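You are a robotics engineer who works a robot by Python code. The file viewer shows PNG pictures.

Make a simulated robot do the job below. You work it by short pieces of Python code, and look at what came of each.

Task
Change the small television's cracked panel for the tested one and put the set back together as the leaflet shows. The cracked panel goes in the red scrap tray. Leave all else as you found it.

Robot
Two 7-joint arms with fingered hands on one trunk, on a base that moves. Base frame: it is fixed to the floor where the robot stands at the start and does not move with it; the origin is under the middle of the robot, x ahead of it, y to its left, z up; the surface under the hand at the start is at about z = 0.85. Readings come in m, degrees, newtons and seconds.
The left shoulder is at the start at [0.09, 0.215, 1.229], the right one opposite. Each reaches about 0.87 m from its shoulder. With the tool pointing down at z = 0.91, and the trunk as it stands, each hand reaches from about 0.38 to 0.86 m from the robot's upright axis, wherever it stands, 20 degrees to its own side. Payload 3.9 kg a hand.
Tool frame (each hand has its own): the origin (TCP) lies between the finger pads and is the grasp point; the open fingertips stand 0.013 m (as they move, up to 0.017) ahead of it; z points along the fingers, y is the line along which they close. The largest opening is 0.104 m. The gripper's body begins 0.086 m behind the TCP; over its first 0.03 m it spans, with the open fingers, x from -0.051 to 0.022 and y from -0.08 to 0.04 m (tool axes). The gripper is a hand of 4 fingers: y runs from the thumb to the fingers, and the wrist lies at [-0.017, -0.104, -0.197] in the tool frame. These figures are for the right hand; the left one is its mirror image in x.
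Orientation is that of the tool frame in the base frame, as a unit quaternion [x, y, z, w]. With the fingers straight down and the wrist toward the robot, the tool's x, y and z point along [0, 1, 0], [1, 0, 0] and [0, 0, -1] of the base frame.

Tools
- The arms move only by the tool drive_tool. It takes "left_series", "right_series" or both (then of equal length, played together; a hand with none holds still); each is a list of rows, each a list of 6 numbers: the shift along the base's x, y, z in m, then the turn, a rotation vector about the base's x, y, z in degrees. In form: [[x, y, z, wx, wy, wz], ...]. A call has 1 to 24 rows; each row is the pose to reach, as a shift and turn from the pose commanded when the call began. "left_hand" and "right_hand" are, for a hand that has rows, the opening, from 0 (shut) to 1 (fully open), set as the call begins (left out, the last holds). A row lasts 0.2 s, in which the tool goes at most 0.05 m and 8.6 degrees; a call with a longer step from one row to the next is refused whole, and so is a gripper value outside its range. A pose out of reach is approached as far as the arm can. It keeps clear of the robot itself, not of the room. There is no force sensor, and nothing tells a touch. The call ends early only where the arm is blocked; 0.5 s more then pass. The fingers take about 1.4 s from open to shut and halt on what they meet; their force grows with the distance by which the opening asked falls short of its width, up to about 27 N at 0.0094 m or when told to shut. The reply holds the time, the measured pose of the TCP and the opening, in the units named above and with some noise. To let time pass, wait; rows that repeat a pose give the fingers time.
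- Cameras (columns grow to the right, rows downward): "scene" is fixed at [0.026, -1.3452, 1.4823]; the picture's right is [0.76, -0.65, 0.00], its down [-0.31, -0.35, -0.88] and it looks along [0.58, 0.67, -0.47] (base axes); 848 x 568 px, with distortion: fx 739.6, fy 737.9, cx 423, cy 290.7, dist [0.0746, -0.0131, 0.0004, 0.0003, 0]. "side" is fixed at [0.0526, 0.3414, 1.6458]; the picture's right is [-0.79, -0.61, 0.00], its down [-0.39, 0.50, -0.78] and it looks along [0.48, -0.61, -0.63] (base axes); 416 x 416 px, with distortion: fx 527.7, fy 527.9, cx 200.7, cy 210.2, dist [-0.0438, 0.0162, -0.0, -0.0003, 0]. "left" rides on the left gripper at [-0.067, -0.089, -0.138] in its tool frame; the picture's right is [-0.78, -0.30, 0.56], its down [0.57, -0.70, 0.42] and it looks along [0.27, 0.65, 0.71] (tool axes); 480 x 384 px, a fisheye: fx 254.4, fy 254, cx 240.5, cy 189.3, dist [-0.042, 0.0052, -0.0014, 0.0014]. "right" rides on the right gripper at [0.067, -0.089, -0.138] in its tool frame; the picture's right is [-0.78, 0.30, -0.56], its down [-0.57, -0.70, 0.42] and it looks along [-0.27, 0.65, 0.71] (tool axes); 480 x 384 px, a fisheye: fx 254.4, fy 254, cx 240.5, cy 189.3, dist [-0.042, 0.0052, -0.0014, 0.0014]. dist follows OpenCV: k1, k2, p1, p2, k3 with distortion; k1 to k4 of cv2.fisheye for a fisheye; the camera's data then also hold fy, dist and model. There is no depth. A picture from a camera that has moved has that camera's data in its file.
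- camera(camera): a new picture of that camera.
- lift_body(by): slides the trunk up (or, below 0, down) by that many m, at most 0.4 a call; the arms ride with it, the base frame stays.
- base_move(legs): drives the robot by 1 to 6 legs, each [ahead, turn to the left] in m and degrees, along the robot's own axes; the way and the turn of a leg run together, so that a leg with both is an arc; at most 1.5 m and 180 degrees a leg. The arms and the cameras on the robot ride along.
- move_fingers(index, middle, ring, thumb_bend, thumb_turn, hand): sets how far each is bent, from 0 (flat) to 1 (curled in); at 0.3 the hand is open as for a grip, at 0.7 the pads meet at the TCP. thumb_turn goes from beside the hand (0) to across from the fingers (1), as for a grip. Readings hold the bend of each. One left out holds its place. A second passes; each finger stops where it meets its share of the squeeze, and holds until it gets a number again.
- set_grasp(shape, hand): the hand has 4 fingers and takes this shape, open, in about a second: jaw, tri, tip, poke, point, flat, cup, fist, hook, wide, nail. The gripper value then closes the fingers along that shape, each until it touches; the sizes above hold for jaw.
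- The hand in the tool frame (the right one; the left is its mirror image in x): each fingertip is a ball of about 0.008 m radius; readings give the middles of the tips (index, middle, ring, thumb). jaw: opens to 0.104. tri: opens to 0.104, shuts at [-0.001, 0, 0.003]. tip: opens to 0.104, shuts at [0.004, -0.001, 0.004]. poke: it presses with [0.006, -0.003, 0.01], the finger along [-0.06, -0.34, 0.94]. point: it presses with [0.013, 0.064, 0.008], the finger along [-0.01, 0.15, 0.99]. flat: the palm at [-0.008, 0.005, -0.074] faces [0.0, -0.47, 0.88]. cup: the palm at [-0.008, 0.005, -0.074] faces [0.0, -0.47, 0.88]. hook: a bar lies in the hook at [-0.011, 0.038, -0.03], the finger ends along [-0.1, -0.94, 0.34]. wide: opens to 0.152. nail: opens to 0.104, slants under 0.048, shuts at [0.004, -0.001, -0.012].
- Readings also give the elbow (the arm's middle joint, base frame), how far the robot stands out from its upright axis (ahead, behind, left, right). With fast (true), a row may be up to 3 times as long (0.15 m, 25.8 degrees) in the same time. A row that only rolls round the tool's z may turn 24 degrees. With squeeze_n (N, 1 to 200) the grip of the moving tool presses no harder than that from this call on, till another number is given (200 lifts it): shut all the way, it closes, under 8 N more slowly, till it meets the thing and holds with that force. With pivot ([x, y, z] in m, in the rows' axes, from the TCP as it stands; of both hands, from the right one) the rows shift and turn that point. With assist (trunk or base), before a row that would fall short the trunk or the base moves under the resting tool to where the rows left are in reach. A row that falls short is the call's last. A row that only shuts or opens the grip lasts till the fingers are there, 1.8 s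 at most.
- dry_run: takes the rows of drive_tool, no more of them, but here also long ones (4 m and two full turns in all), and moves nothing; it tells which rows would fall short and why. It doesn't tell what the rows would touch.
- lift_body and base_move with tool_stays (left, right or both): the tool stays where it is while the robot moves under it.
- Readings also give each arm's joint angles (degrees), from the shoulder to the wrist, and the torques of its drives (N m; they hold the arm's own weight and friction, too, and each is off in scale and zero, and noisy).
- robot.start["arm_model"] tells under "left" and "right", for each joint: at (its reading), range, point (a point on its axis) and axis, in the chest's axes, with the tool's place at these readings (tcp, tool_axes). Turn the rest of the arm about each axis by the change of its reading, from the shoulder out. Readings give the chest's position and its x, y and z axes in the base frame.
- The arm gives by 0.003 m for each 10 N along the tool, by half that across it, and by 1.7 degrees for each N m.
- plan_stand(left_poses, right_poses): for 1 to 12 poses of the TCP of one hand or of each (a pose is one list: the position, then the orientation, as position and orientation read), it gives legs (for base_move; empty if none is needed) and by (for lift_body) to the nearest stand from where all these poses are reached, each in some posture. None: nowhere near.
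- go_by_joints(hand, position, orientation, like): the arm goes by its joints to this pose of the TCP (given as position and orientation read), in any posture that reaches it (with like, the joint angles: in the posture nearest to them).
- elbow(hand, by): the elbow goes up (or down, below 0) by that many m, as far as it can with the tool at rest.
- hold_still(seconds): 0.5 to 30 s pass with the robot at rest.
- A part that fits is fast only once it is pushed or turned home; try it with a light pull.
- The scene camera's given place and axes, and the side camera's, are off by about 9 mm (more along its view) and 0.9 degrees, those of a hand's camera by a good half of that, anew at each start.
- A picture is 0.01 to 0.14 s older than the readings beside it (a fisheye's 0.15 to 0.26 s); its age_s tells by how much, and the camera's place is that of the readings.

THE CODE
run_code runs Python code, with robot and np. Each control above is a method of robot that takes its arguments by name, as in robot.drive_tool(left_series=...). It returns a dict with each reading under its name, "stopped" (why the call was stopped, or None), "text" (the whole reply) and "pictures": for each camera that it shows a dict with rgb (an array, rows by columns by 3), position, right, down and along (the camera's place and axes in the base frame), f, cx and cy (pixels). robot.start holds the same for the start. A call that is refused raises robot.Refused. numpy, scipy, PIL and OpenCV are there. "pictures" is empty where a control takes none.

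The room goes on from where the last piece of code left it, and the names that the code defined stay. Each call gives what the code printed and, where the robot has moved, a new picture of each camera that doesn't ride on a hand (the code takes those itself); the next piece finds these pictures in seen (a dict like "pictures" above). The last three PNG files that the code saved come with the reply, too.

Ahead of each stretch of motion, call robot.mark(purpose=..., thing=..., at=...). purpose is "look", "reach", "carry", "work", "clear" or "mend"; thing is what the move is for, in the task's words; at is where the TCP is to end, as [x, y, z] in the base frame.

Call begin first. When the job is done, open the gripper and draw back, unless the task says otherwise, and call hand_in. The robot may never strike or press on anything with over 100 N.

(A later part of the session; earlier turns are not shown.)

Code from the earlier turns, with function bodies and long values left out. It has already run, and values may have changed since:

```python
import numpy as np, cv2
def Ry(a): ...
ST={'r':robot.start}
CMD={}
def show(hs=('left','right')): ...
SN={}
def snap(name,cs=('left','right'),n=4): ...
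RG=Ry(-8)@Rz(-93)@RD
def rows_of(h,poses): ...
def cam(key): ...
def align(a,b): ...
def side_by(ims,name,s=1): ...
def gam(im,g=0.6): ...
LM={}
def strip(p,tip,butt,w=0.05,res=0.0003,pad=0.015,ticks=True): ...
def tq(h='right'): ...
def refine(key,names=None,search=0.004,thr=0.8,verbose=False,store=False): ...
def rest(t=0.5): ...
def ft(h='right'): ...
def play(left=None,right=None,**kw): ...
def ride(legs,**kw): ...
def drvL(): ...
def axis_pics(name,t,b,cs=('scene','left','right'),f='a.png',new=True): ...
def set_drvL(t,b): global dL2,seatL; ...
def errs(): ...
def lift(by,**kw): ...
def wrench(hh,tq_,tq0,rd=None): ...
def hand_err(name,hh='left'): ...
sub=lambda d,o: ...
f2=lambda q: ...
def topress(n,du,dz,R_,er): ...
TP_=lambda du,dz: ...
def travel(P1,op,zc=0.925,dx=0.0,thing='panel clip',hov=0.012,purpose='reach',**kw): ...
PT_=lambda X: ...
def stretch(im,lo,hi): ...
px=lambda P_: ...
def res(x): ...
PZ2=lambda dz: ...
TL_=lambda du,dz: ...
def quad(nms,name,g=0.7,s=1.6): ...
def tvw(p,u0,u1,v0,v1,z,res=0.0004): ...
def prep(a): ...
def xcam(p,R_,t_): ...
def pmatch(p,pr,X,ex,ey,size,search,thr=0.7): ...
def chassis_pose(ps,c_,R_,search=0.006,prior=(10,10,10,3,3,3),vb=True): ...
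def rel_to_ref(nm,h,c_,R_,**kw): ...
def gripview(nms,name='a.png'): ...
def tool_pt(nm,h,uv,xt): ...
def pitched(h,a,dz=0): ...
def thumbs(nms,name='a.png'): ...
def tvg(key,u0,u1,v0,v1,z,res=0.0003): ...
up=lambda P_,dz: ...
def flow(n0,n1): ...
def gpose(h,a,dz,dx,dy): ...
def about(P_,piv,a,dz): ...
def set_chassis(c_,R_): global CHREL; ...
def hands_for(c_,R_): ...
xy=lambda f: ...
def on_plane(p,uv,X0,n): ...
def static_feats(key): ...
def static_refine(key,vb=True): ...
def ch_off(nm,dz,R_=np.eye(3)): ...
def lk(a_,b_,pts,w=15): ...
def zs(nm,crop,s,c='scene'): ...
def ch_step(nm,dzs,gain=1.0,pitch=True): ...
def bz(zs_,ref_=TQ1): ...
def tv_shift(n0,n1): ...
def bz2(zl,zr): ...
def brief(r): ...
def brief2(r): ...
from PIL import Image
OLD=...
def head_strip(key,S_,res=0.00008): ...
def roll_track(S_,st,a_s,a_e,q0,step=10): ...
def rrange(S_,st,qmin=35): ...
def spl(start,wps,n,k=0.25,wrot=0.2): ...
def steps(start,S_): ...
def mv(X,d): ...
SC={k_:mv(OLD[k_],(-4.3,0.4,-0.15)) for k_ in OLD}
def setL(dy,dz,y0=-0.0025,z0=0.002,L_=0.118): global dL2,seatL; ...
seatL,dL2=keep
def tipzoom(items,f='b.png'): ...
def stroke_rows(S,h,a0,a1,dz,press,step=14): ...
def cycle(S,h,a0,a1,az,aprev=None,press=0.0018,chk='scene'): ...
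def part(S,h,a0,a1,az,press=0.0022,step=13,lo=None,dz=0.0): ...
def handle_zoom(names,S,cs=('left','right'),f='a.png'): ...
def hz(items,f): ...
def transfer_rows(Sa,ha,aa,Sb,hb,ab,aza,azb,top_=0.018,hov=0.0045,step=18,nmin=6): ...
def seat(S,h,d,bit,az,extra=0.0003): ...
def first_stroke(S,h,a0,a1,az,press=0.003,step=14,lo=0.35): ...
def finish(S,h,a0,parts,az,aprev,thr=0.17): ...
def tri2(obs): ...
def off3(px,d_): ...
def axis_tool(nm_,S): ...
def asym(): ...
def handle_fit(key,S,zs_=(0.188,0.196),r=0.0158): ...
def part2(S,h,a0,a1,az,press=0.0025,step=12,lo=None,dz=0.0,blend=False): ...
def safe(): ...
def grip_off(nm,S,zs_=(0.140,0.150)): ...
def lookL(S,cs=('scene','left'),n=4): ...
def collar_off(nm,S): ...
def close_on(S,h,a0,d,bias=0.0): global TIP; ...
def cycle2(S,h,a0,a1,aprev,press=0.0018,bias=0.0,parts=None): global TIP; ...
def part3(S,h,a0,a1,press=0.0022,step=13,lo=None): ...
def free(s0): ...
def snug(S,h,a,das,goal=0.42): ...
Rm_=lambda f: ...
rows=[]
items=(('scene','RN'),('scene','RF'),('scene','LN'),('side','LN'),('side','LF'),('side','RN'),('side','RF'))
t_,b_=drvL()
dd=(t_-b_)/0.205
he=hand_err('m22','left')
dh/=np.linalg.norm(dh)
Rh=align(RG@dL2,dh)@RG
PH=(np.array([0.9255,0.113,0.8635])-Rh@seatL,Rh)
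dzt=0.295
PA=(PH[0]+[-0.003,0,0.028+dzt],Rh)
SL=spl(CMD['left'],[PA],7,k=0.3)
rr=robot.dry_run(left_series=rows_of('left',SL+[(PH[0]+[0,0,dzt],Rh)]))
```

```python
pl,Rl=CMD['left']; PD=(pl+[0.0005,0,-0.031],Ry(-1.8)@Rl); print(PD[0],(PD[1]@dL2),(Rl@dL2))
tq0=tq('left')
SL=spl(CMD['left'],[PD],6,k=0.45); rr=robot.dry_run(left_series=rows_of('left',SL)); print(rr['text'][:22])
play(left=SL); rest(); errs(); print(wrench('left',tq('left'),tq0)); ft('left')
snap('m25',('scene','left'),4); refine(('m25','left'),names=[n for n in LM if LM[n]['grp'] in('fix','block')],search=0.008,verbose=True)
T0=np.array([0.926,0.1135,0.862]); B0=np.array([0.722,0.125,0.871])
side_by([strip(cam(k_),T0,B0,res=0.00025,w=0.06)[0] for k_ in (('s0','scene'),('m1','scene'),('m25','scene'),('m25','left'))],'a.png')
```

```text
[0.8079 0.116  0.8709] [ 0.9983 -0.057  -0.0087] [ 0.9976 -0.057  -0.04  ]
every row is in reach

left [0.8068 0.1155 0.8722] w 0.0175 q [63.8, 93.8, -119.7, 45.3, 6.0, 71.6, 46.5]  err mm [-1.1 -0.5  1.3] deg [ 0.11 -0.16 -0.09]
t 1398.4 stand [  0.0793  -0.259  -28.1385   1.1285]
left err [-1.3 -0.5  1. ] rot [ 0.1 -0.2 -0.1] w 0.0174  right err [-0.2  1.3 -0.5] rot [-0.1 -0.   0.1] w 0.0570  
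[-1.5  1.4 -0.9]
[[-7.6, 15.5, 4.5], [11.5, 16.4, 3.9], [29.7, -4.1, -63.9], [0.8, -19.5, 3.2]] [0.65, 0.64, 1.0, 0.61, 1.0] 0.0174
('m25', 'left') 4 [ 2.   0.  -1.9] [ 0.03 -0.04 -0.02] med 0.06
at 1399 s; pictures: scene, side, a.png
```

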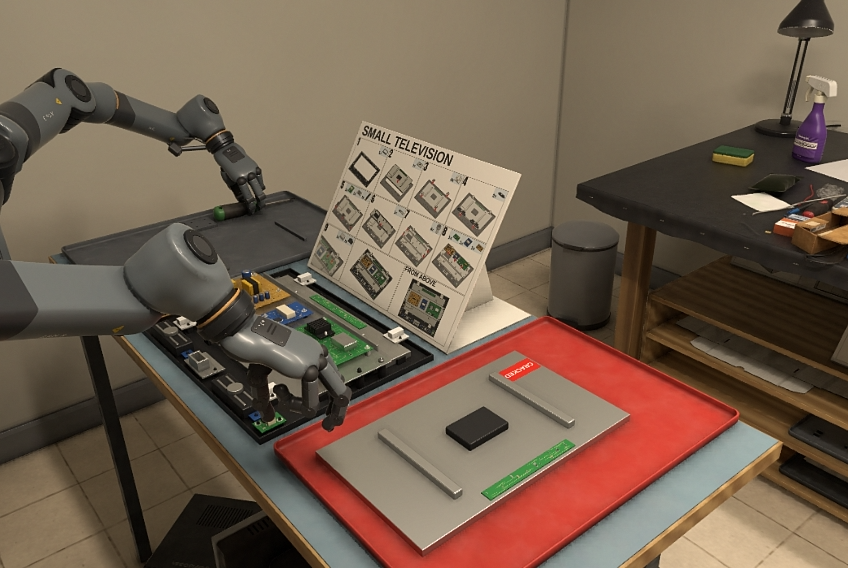

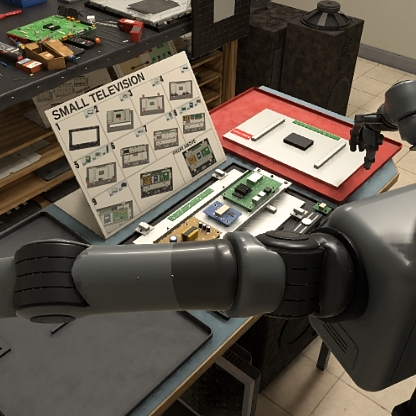

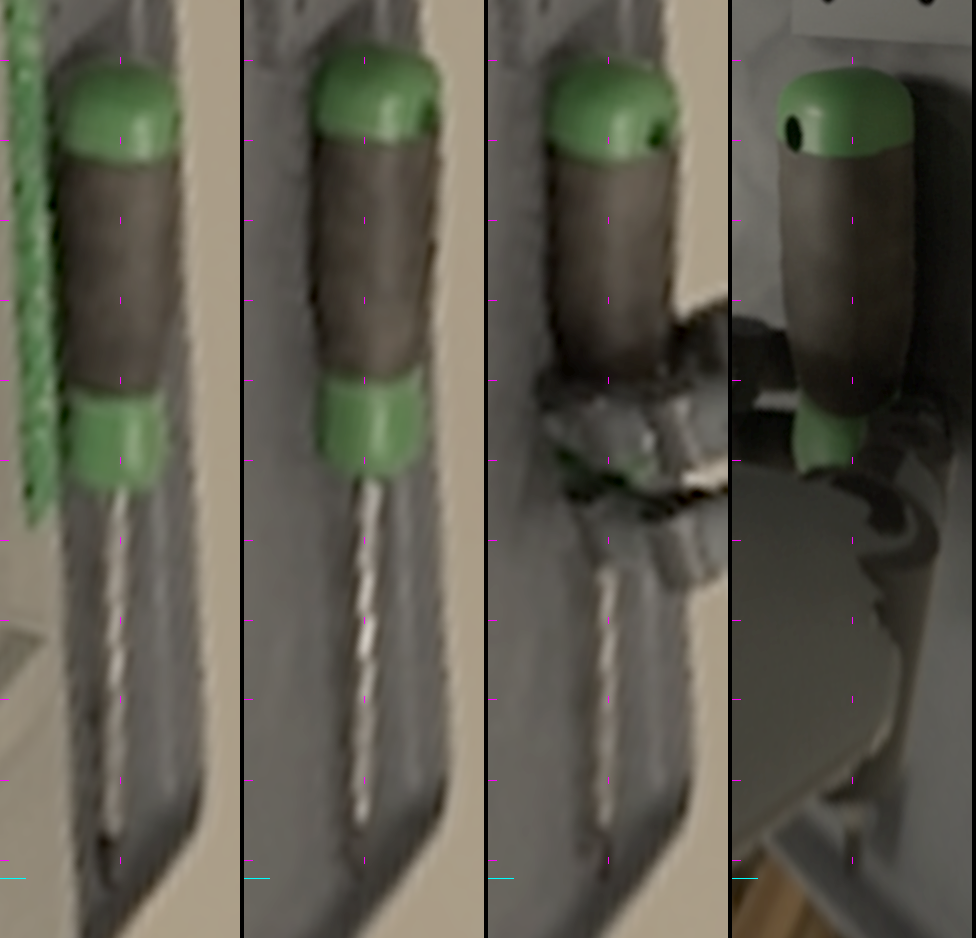

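```python
robot.mark(purpose='clear',thing='screwdriver',at=[0.807,0.116,1.1])
r=play(left=[CMD['left']],lh=0.45)
print(r['stopped']); show()
snap('z1',('left','scene','side'))
from PIL import Image
Image.fromarray(cv2.resize(gam(SN['z1','left']['rgb'],0.7),None,fx=2,fy=2,interpolation=cv2.INTER_CUBIC)).save('z1l.png')
```

```text
left [0.8063 0.1157 0.8717] w 0.0465 q [63.6, 93.6, -119.7, 45.1, 6.2, 71.6, 46.4]  err mm [-1.6 -0.3  0.8] deg [ 0.11 -0.16 -0.09]
t 1400.4 stand [  0.0792  -0.2591 -28.1436   1.1285]
None
left [0.8063 0.1157 0.8717] w 0.0465 q [63.6, 93.6, -119.7, 45.1, 6.2, 71.6, 46.4]  err mm [-1.6 -0.3  0.8] deg [ 0.11 -0.16 -0.09]
right [ 0.3889 -0.7183  0.9563] w 0.057 q [133.0, 97.1, -144.7, 143.9, 51.2, -61.2, 98.5]  err mm [ 0.1  1.4 -0.6] deg [-0.05 -0.02  0.08]
t 1400.4 stand [  0.0792  -0.2591 -28.1436   1.1285]
at 1400 s; pictures: scene, side, z1l.png
```

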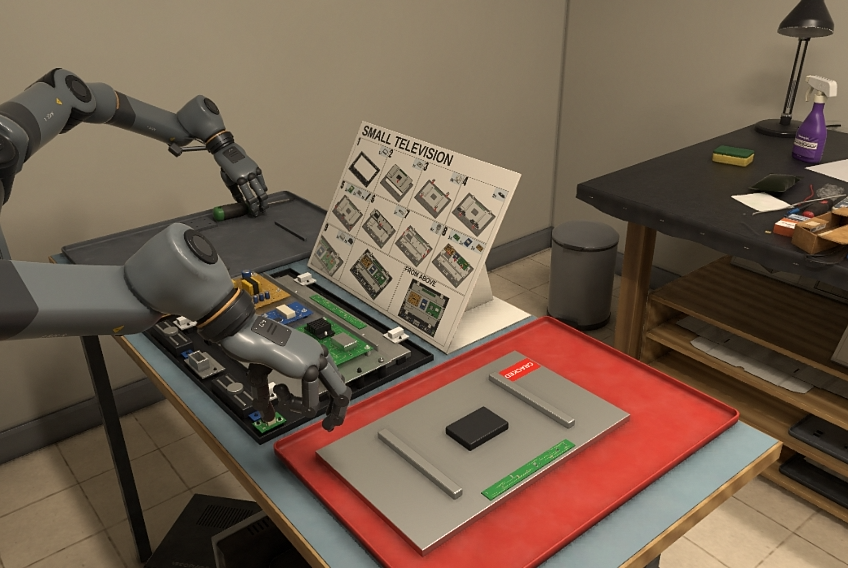

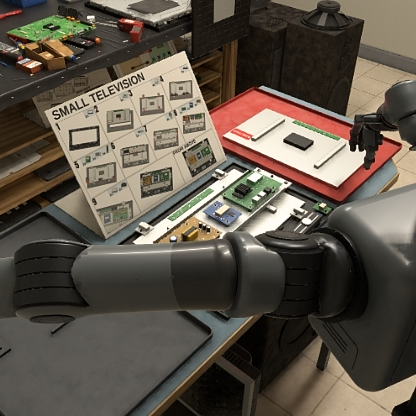

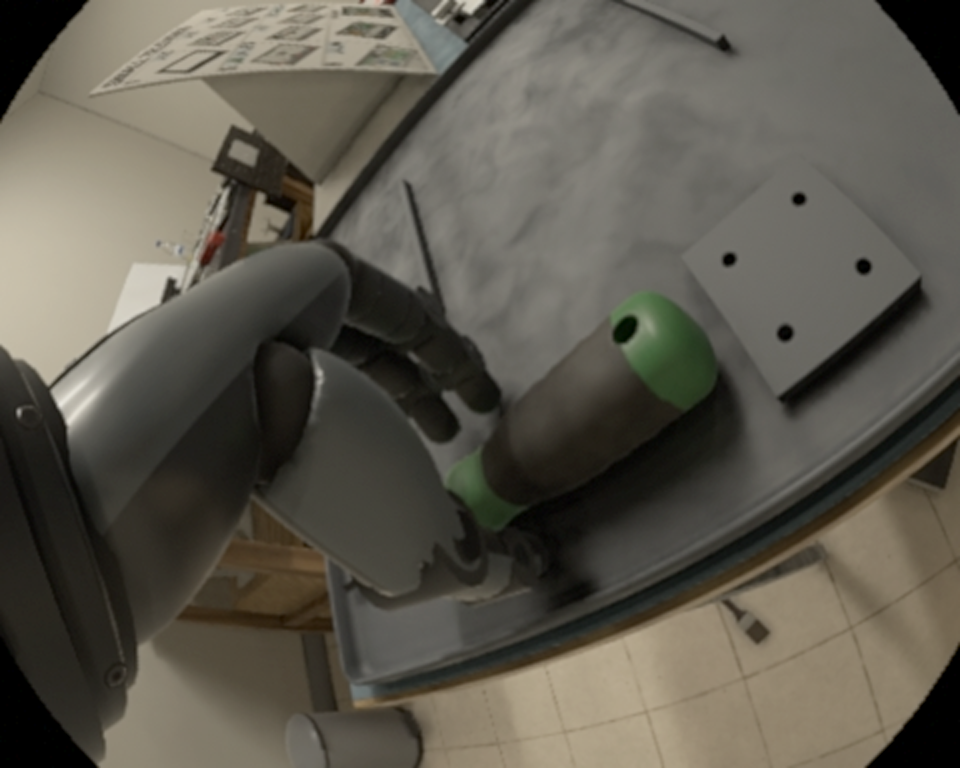

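```python
r=lift(0.24)
print(r['stopped'])
snap('z2',('left','right','scene','side'))
tv_shift('m1','z2')
a=zs('s0',(40,160,760,568),1.4); b=zs('z2',(40,160,760,568),1.4)
Image.fromarray(np.vstack([a,b])).save('z2cmp.png')
Image.fromarray(np.hstack([cv2.resize(gam(SN['z2',c]['rgb'],0.7),None,fx=1.6,fy=1.6,interpolation=cv2.INTER_CUBIC) for c in('left','right')])).save('z2h.png')
```

```text
left [0.8071 0.1165 1.1116] w 0.0465 q [65.5, 93.6, -122.3, 45.3, 7.1, 71.7, 46.2]  err mm [-0.8  0.5  3.9] deg [ 0.11 -0.16 -0.09]
right [ 0.3898 -0.7194  1.1963] w 0.057 q [134.3, 96.7, -145.7, 143.8, 51.6, -61.0, 98.5]  err mm [1.  0.3 2.6] deg [-0.05 -0.02  0.08]
t 1404.5 stand [  0.0799  -0.2588 -28.1385   1.3653]
None
m1 -> z2 TV shift [ 0.02 -0.03 -0.  ] res 0.12
at 1405 s; pictures: scene, side, z2cmp.png, z2h.png
```

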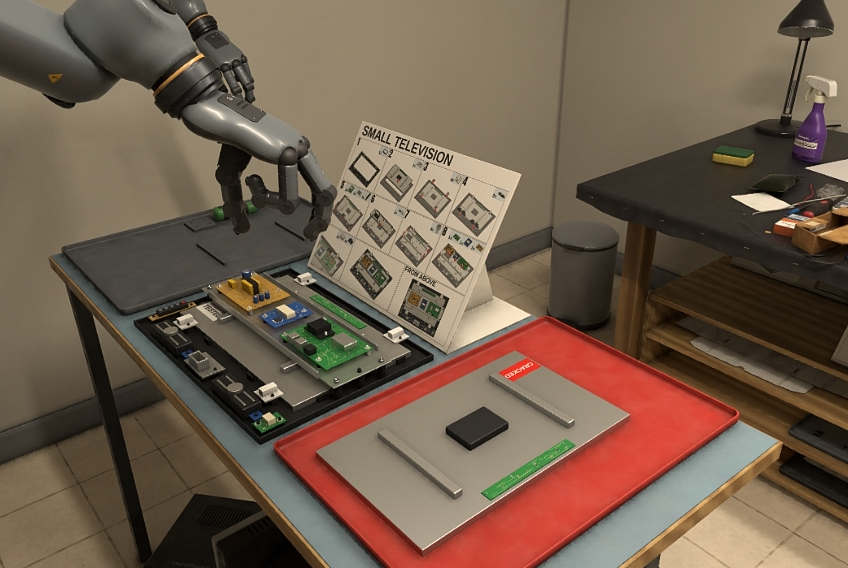

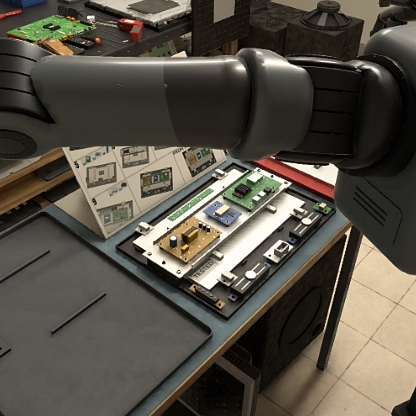

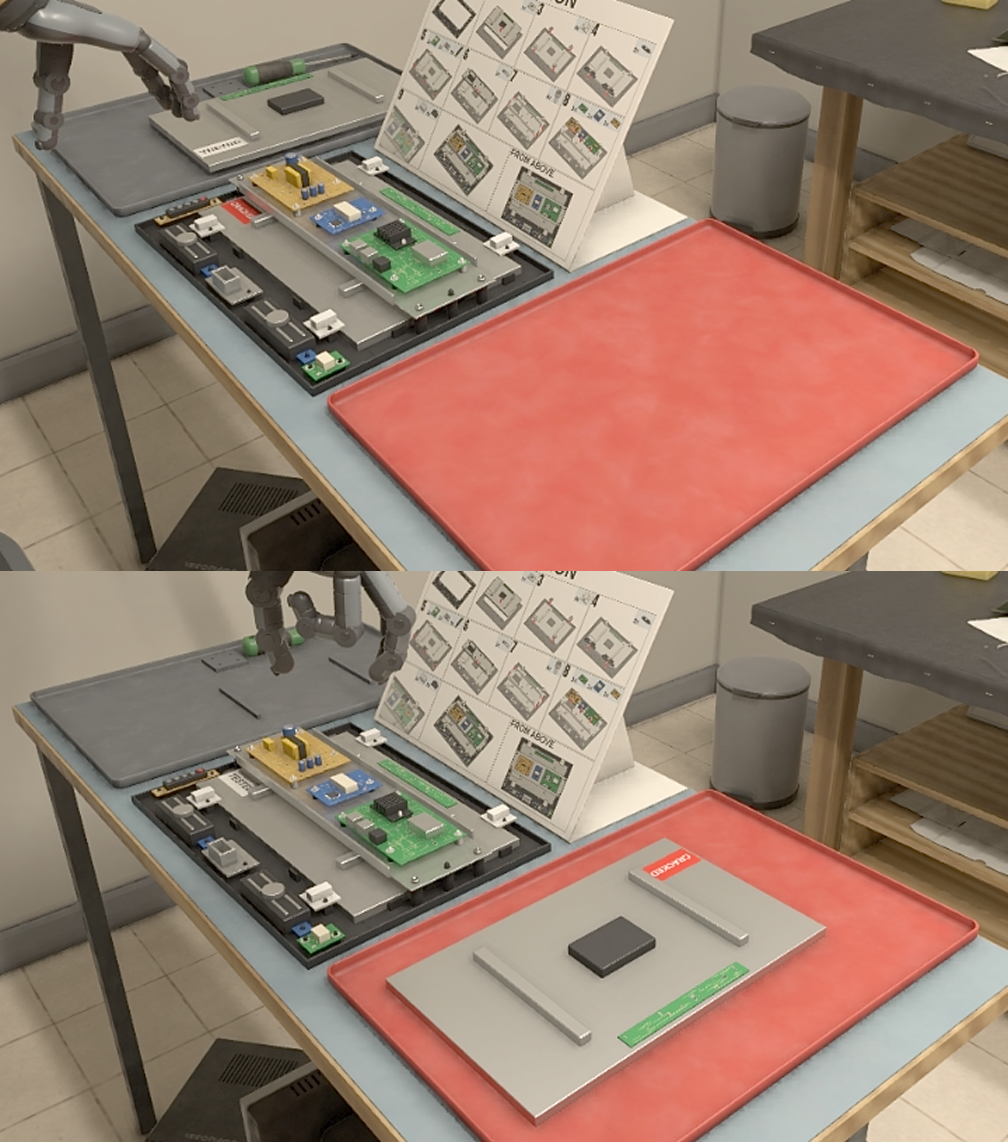

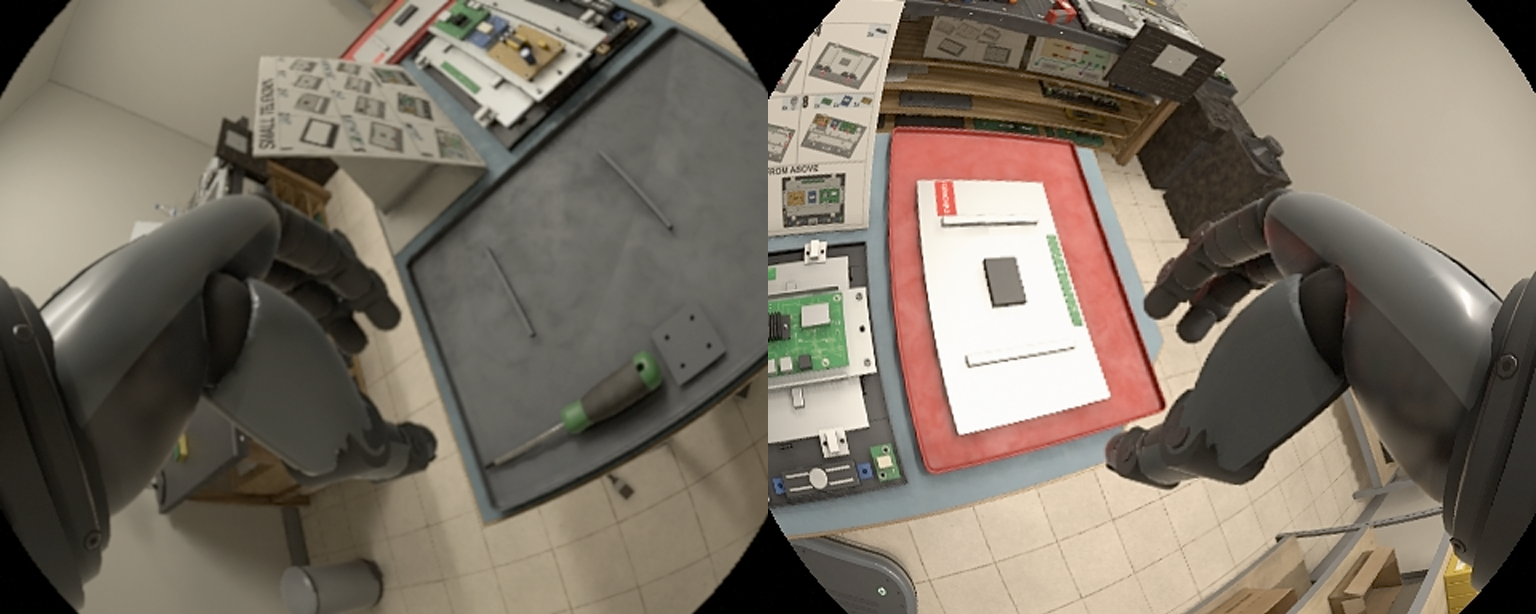

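```python
a=zs('s0',(125,255,445,450),3.2); b=zs('z2',(125,255,445,450),3.2)
Image.fromarray(np.vstack([a,b])).save('z2tv.png')
try:
    a=zs('s0',(105,155,345,325),4,'side'); b=zs('z2',(105,155,345,325),4,'side')
    Image.fromarray(np.vstack([a,b])).save('z2side.png')
except Exception as e: print(e)
```

```text
at 1405 s; pictures: z2tv.png, z2side.png
```

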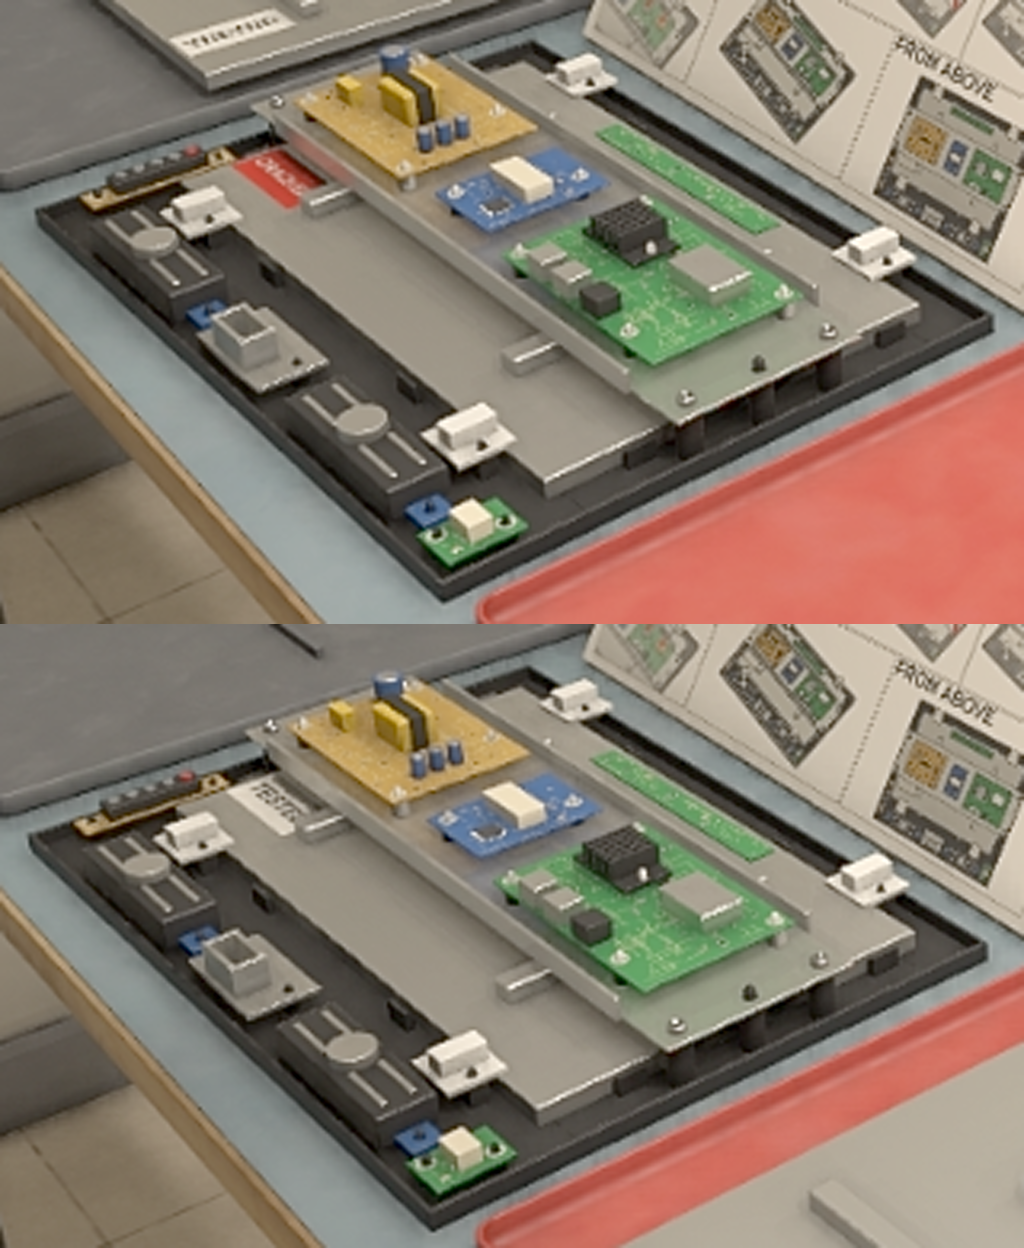

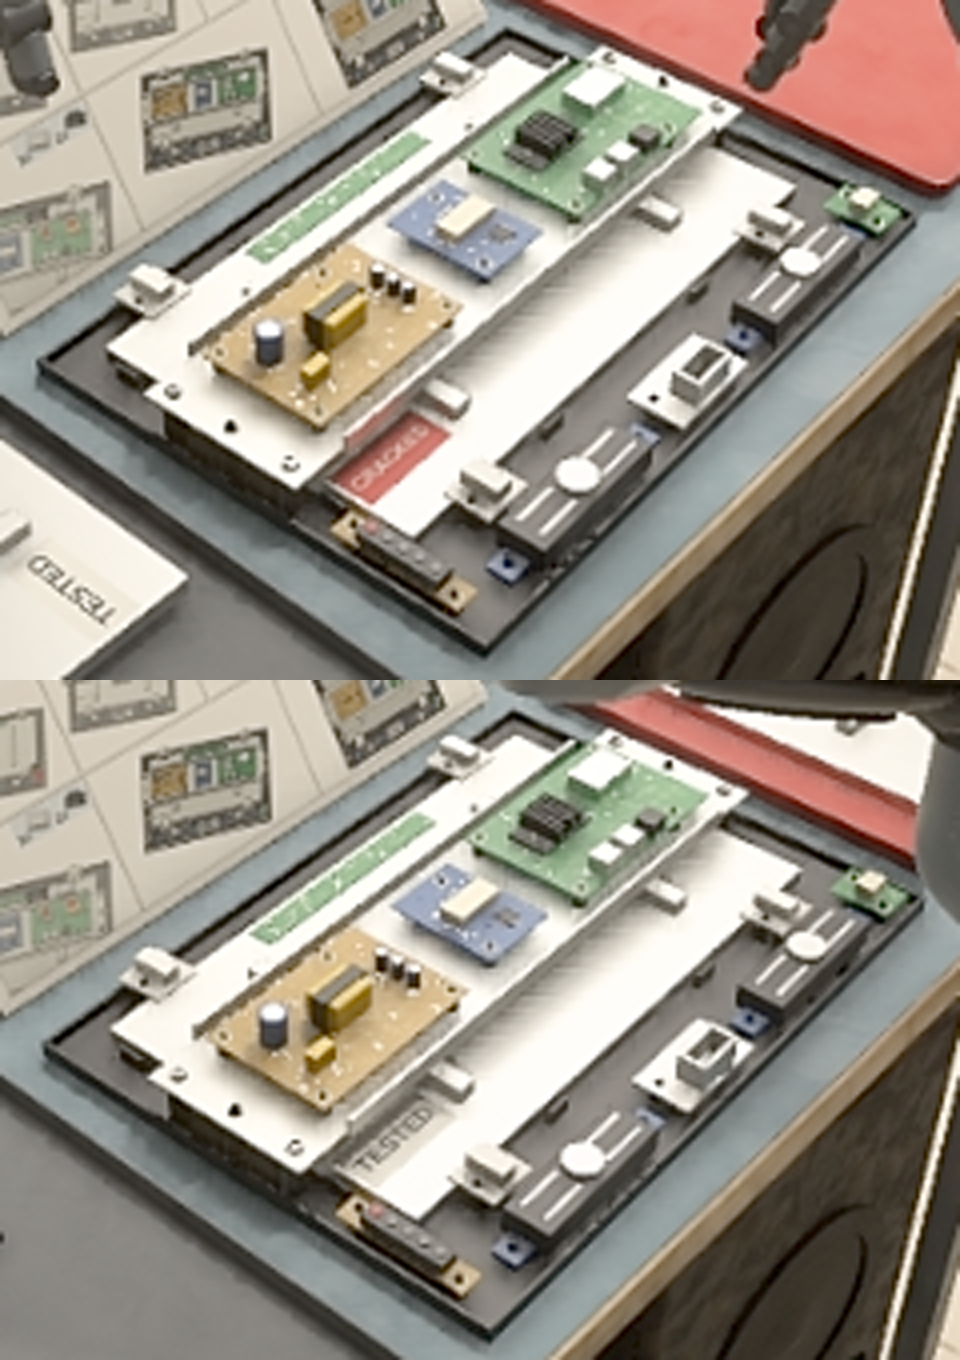

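Request:
hand_in()

```text
Handed in.
```

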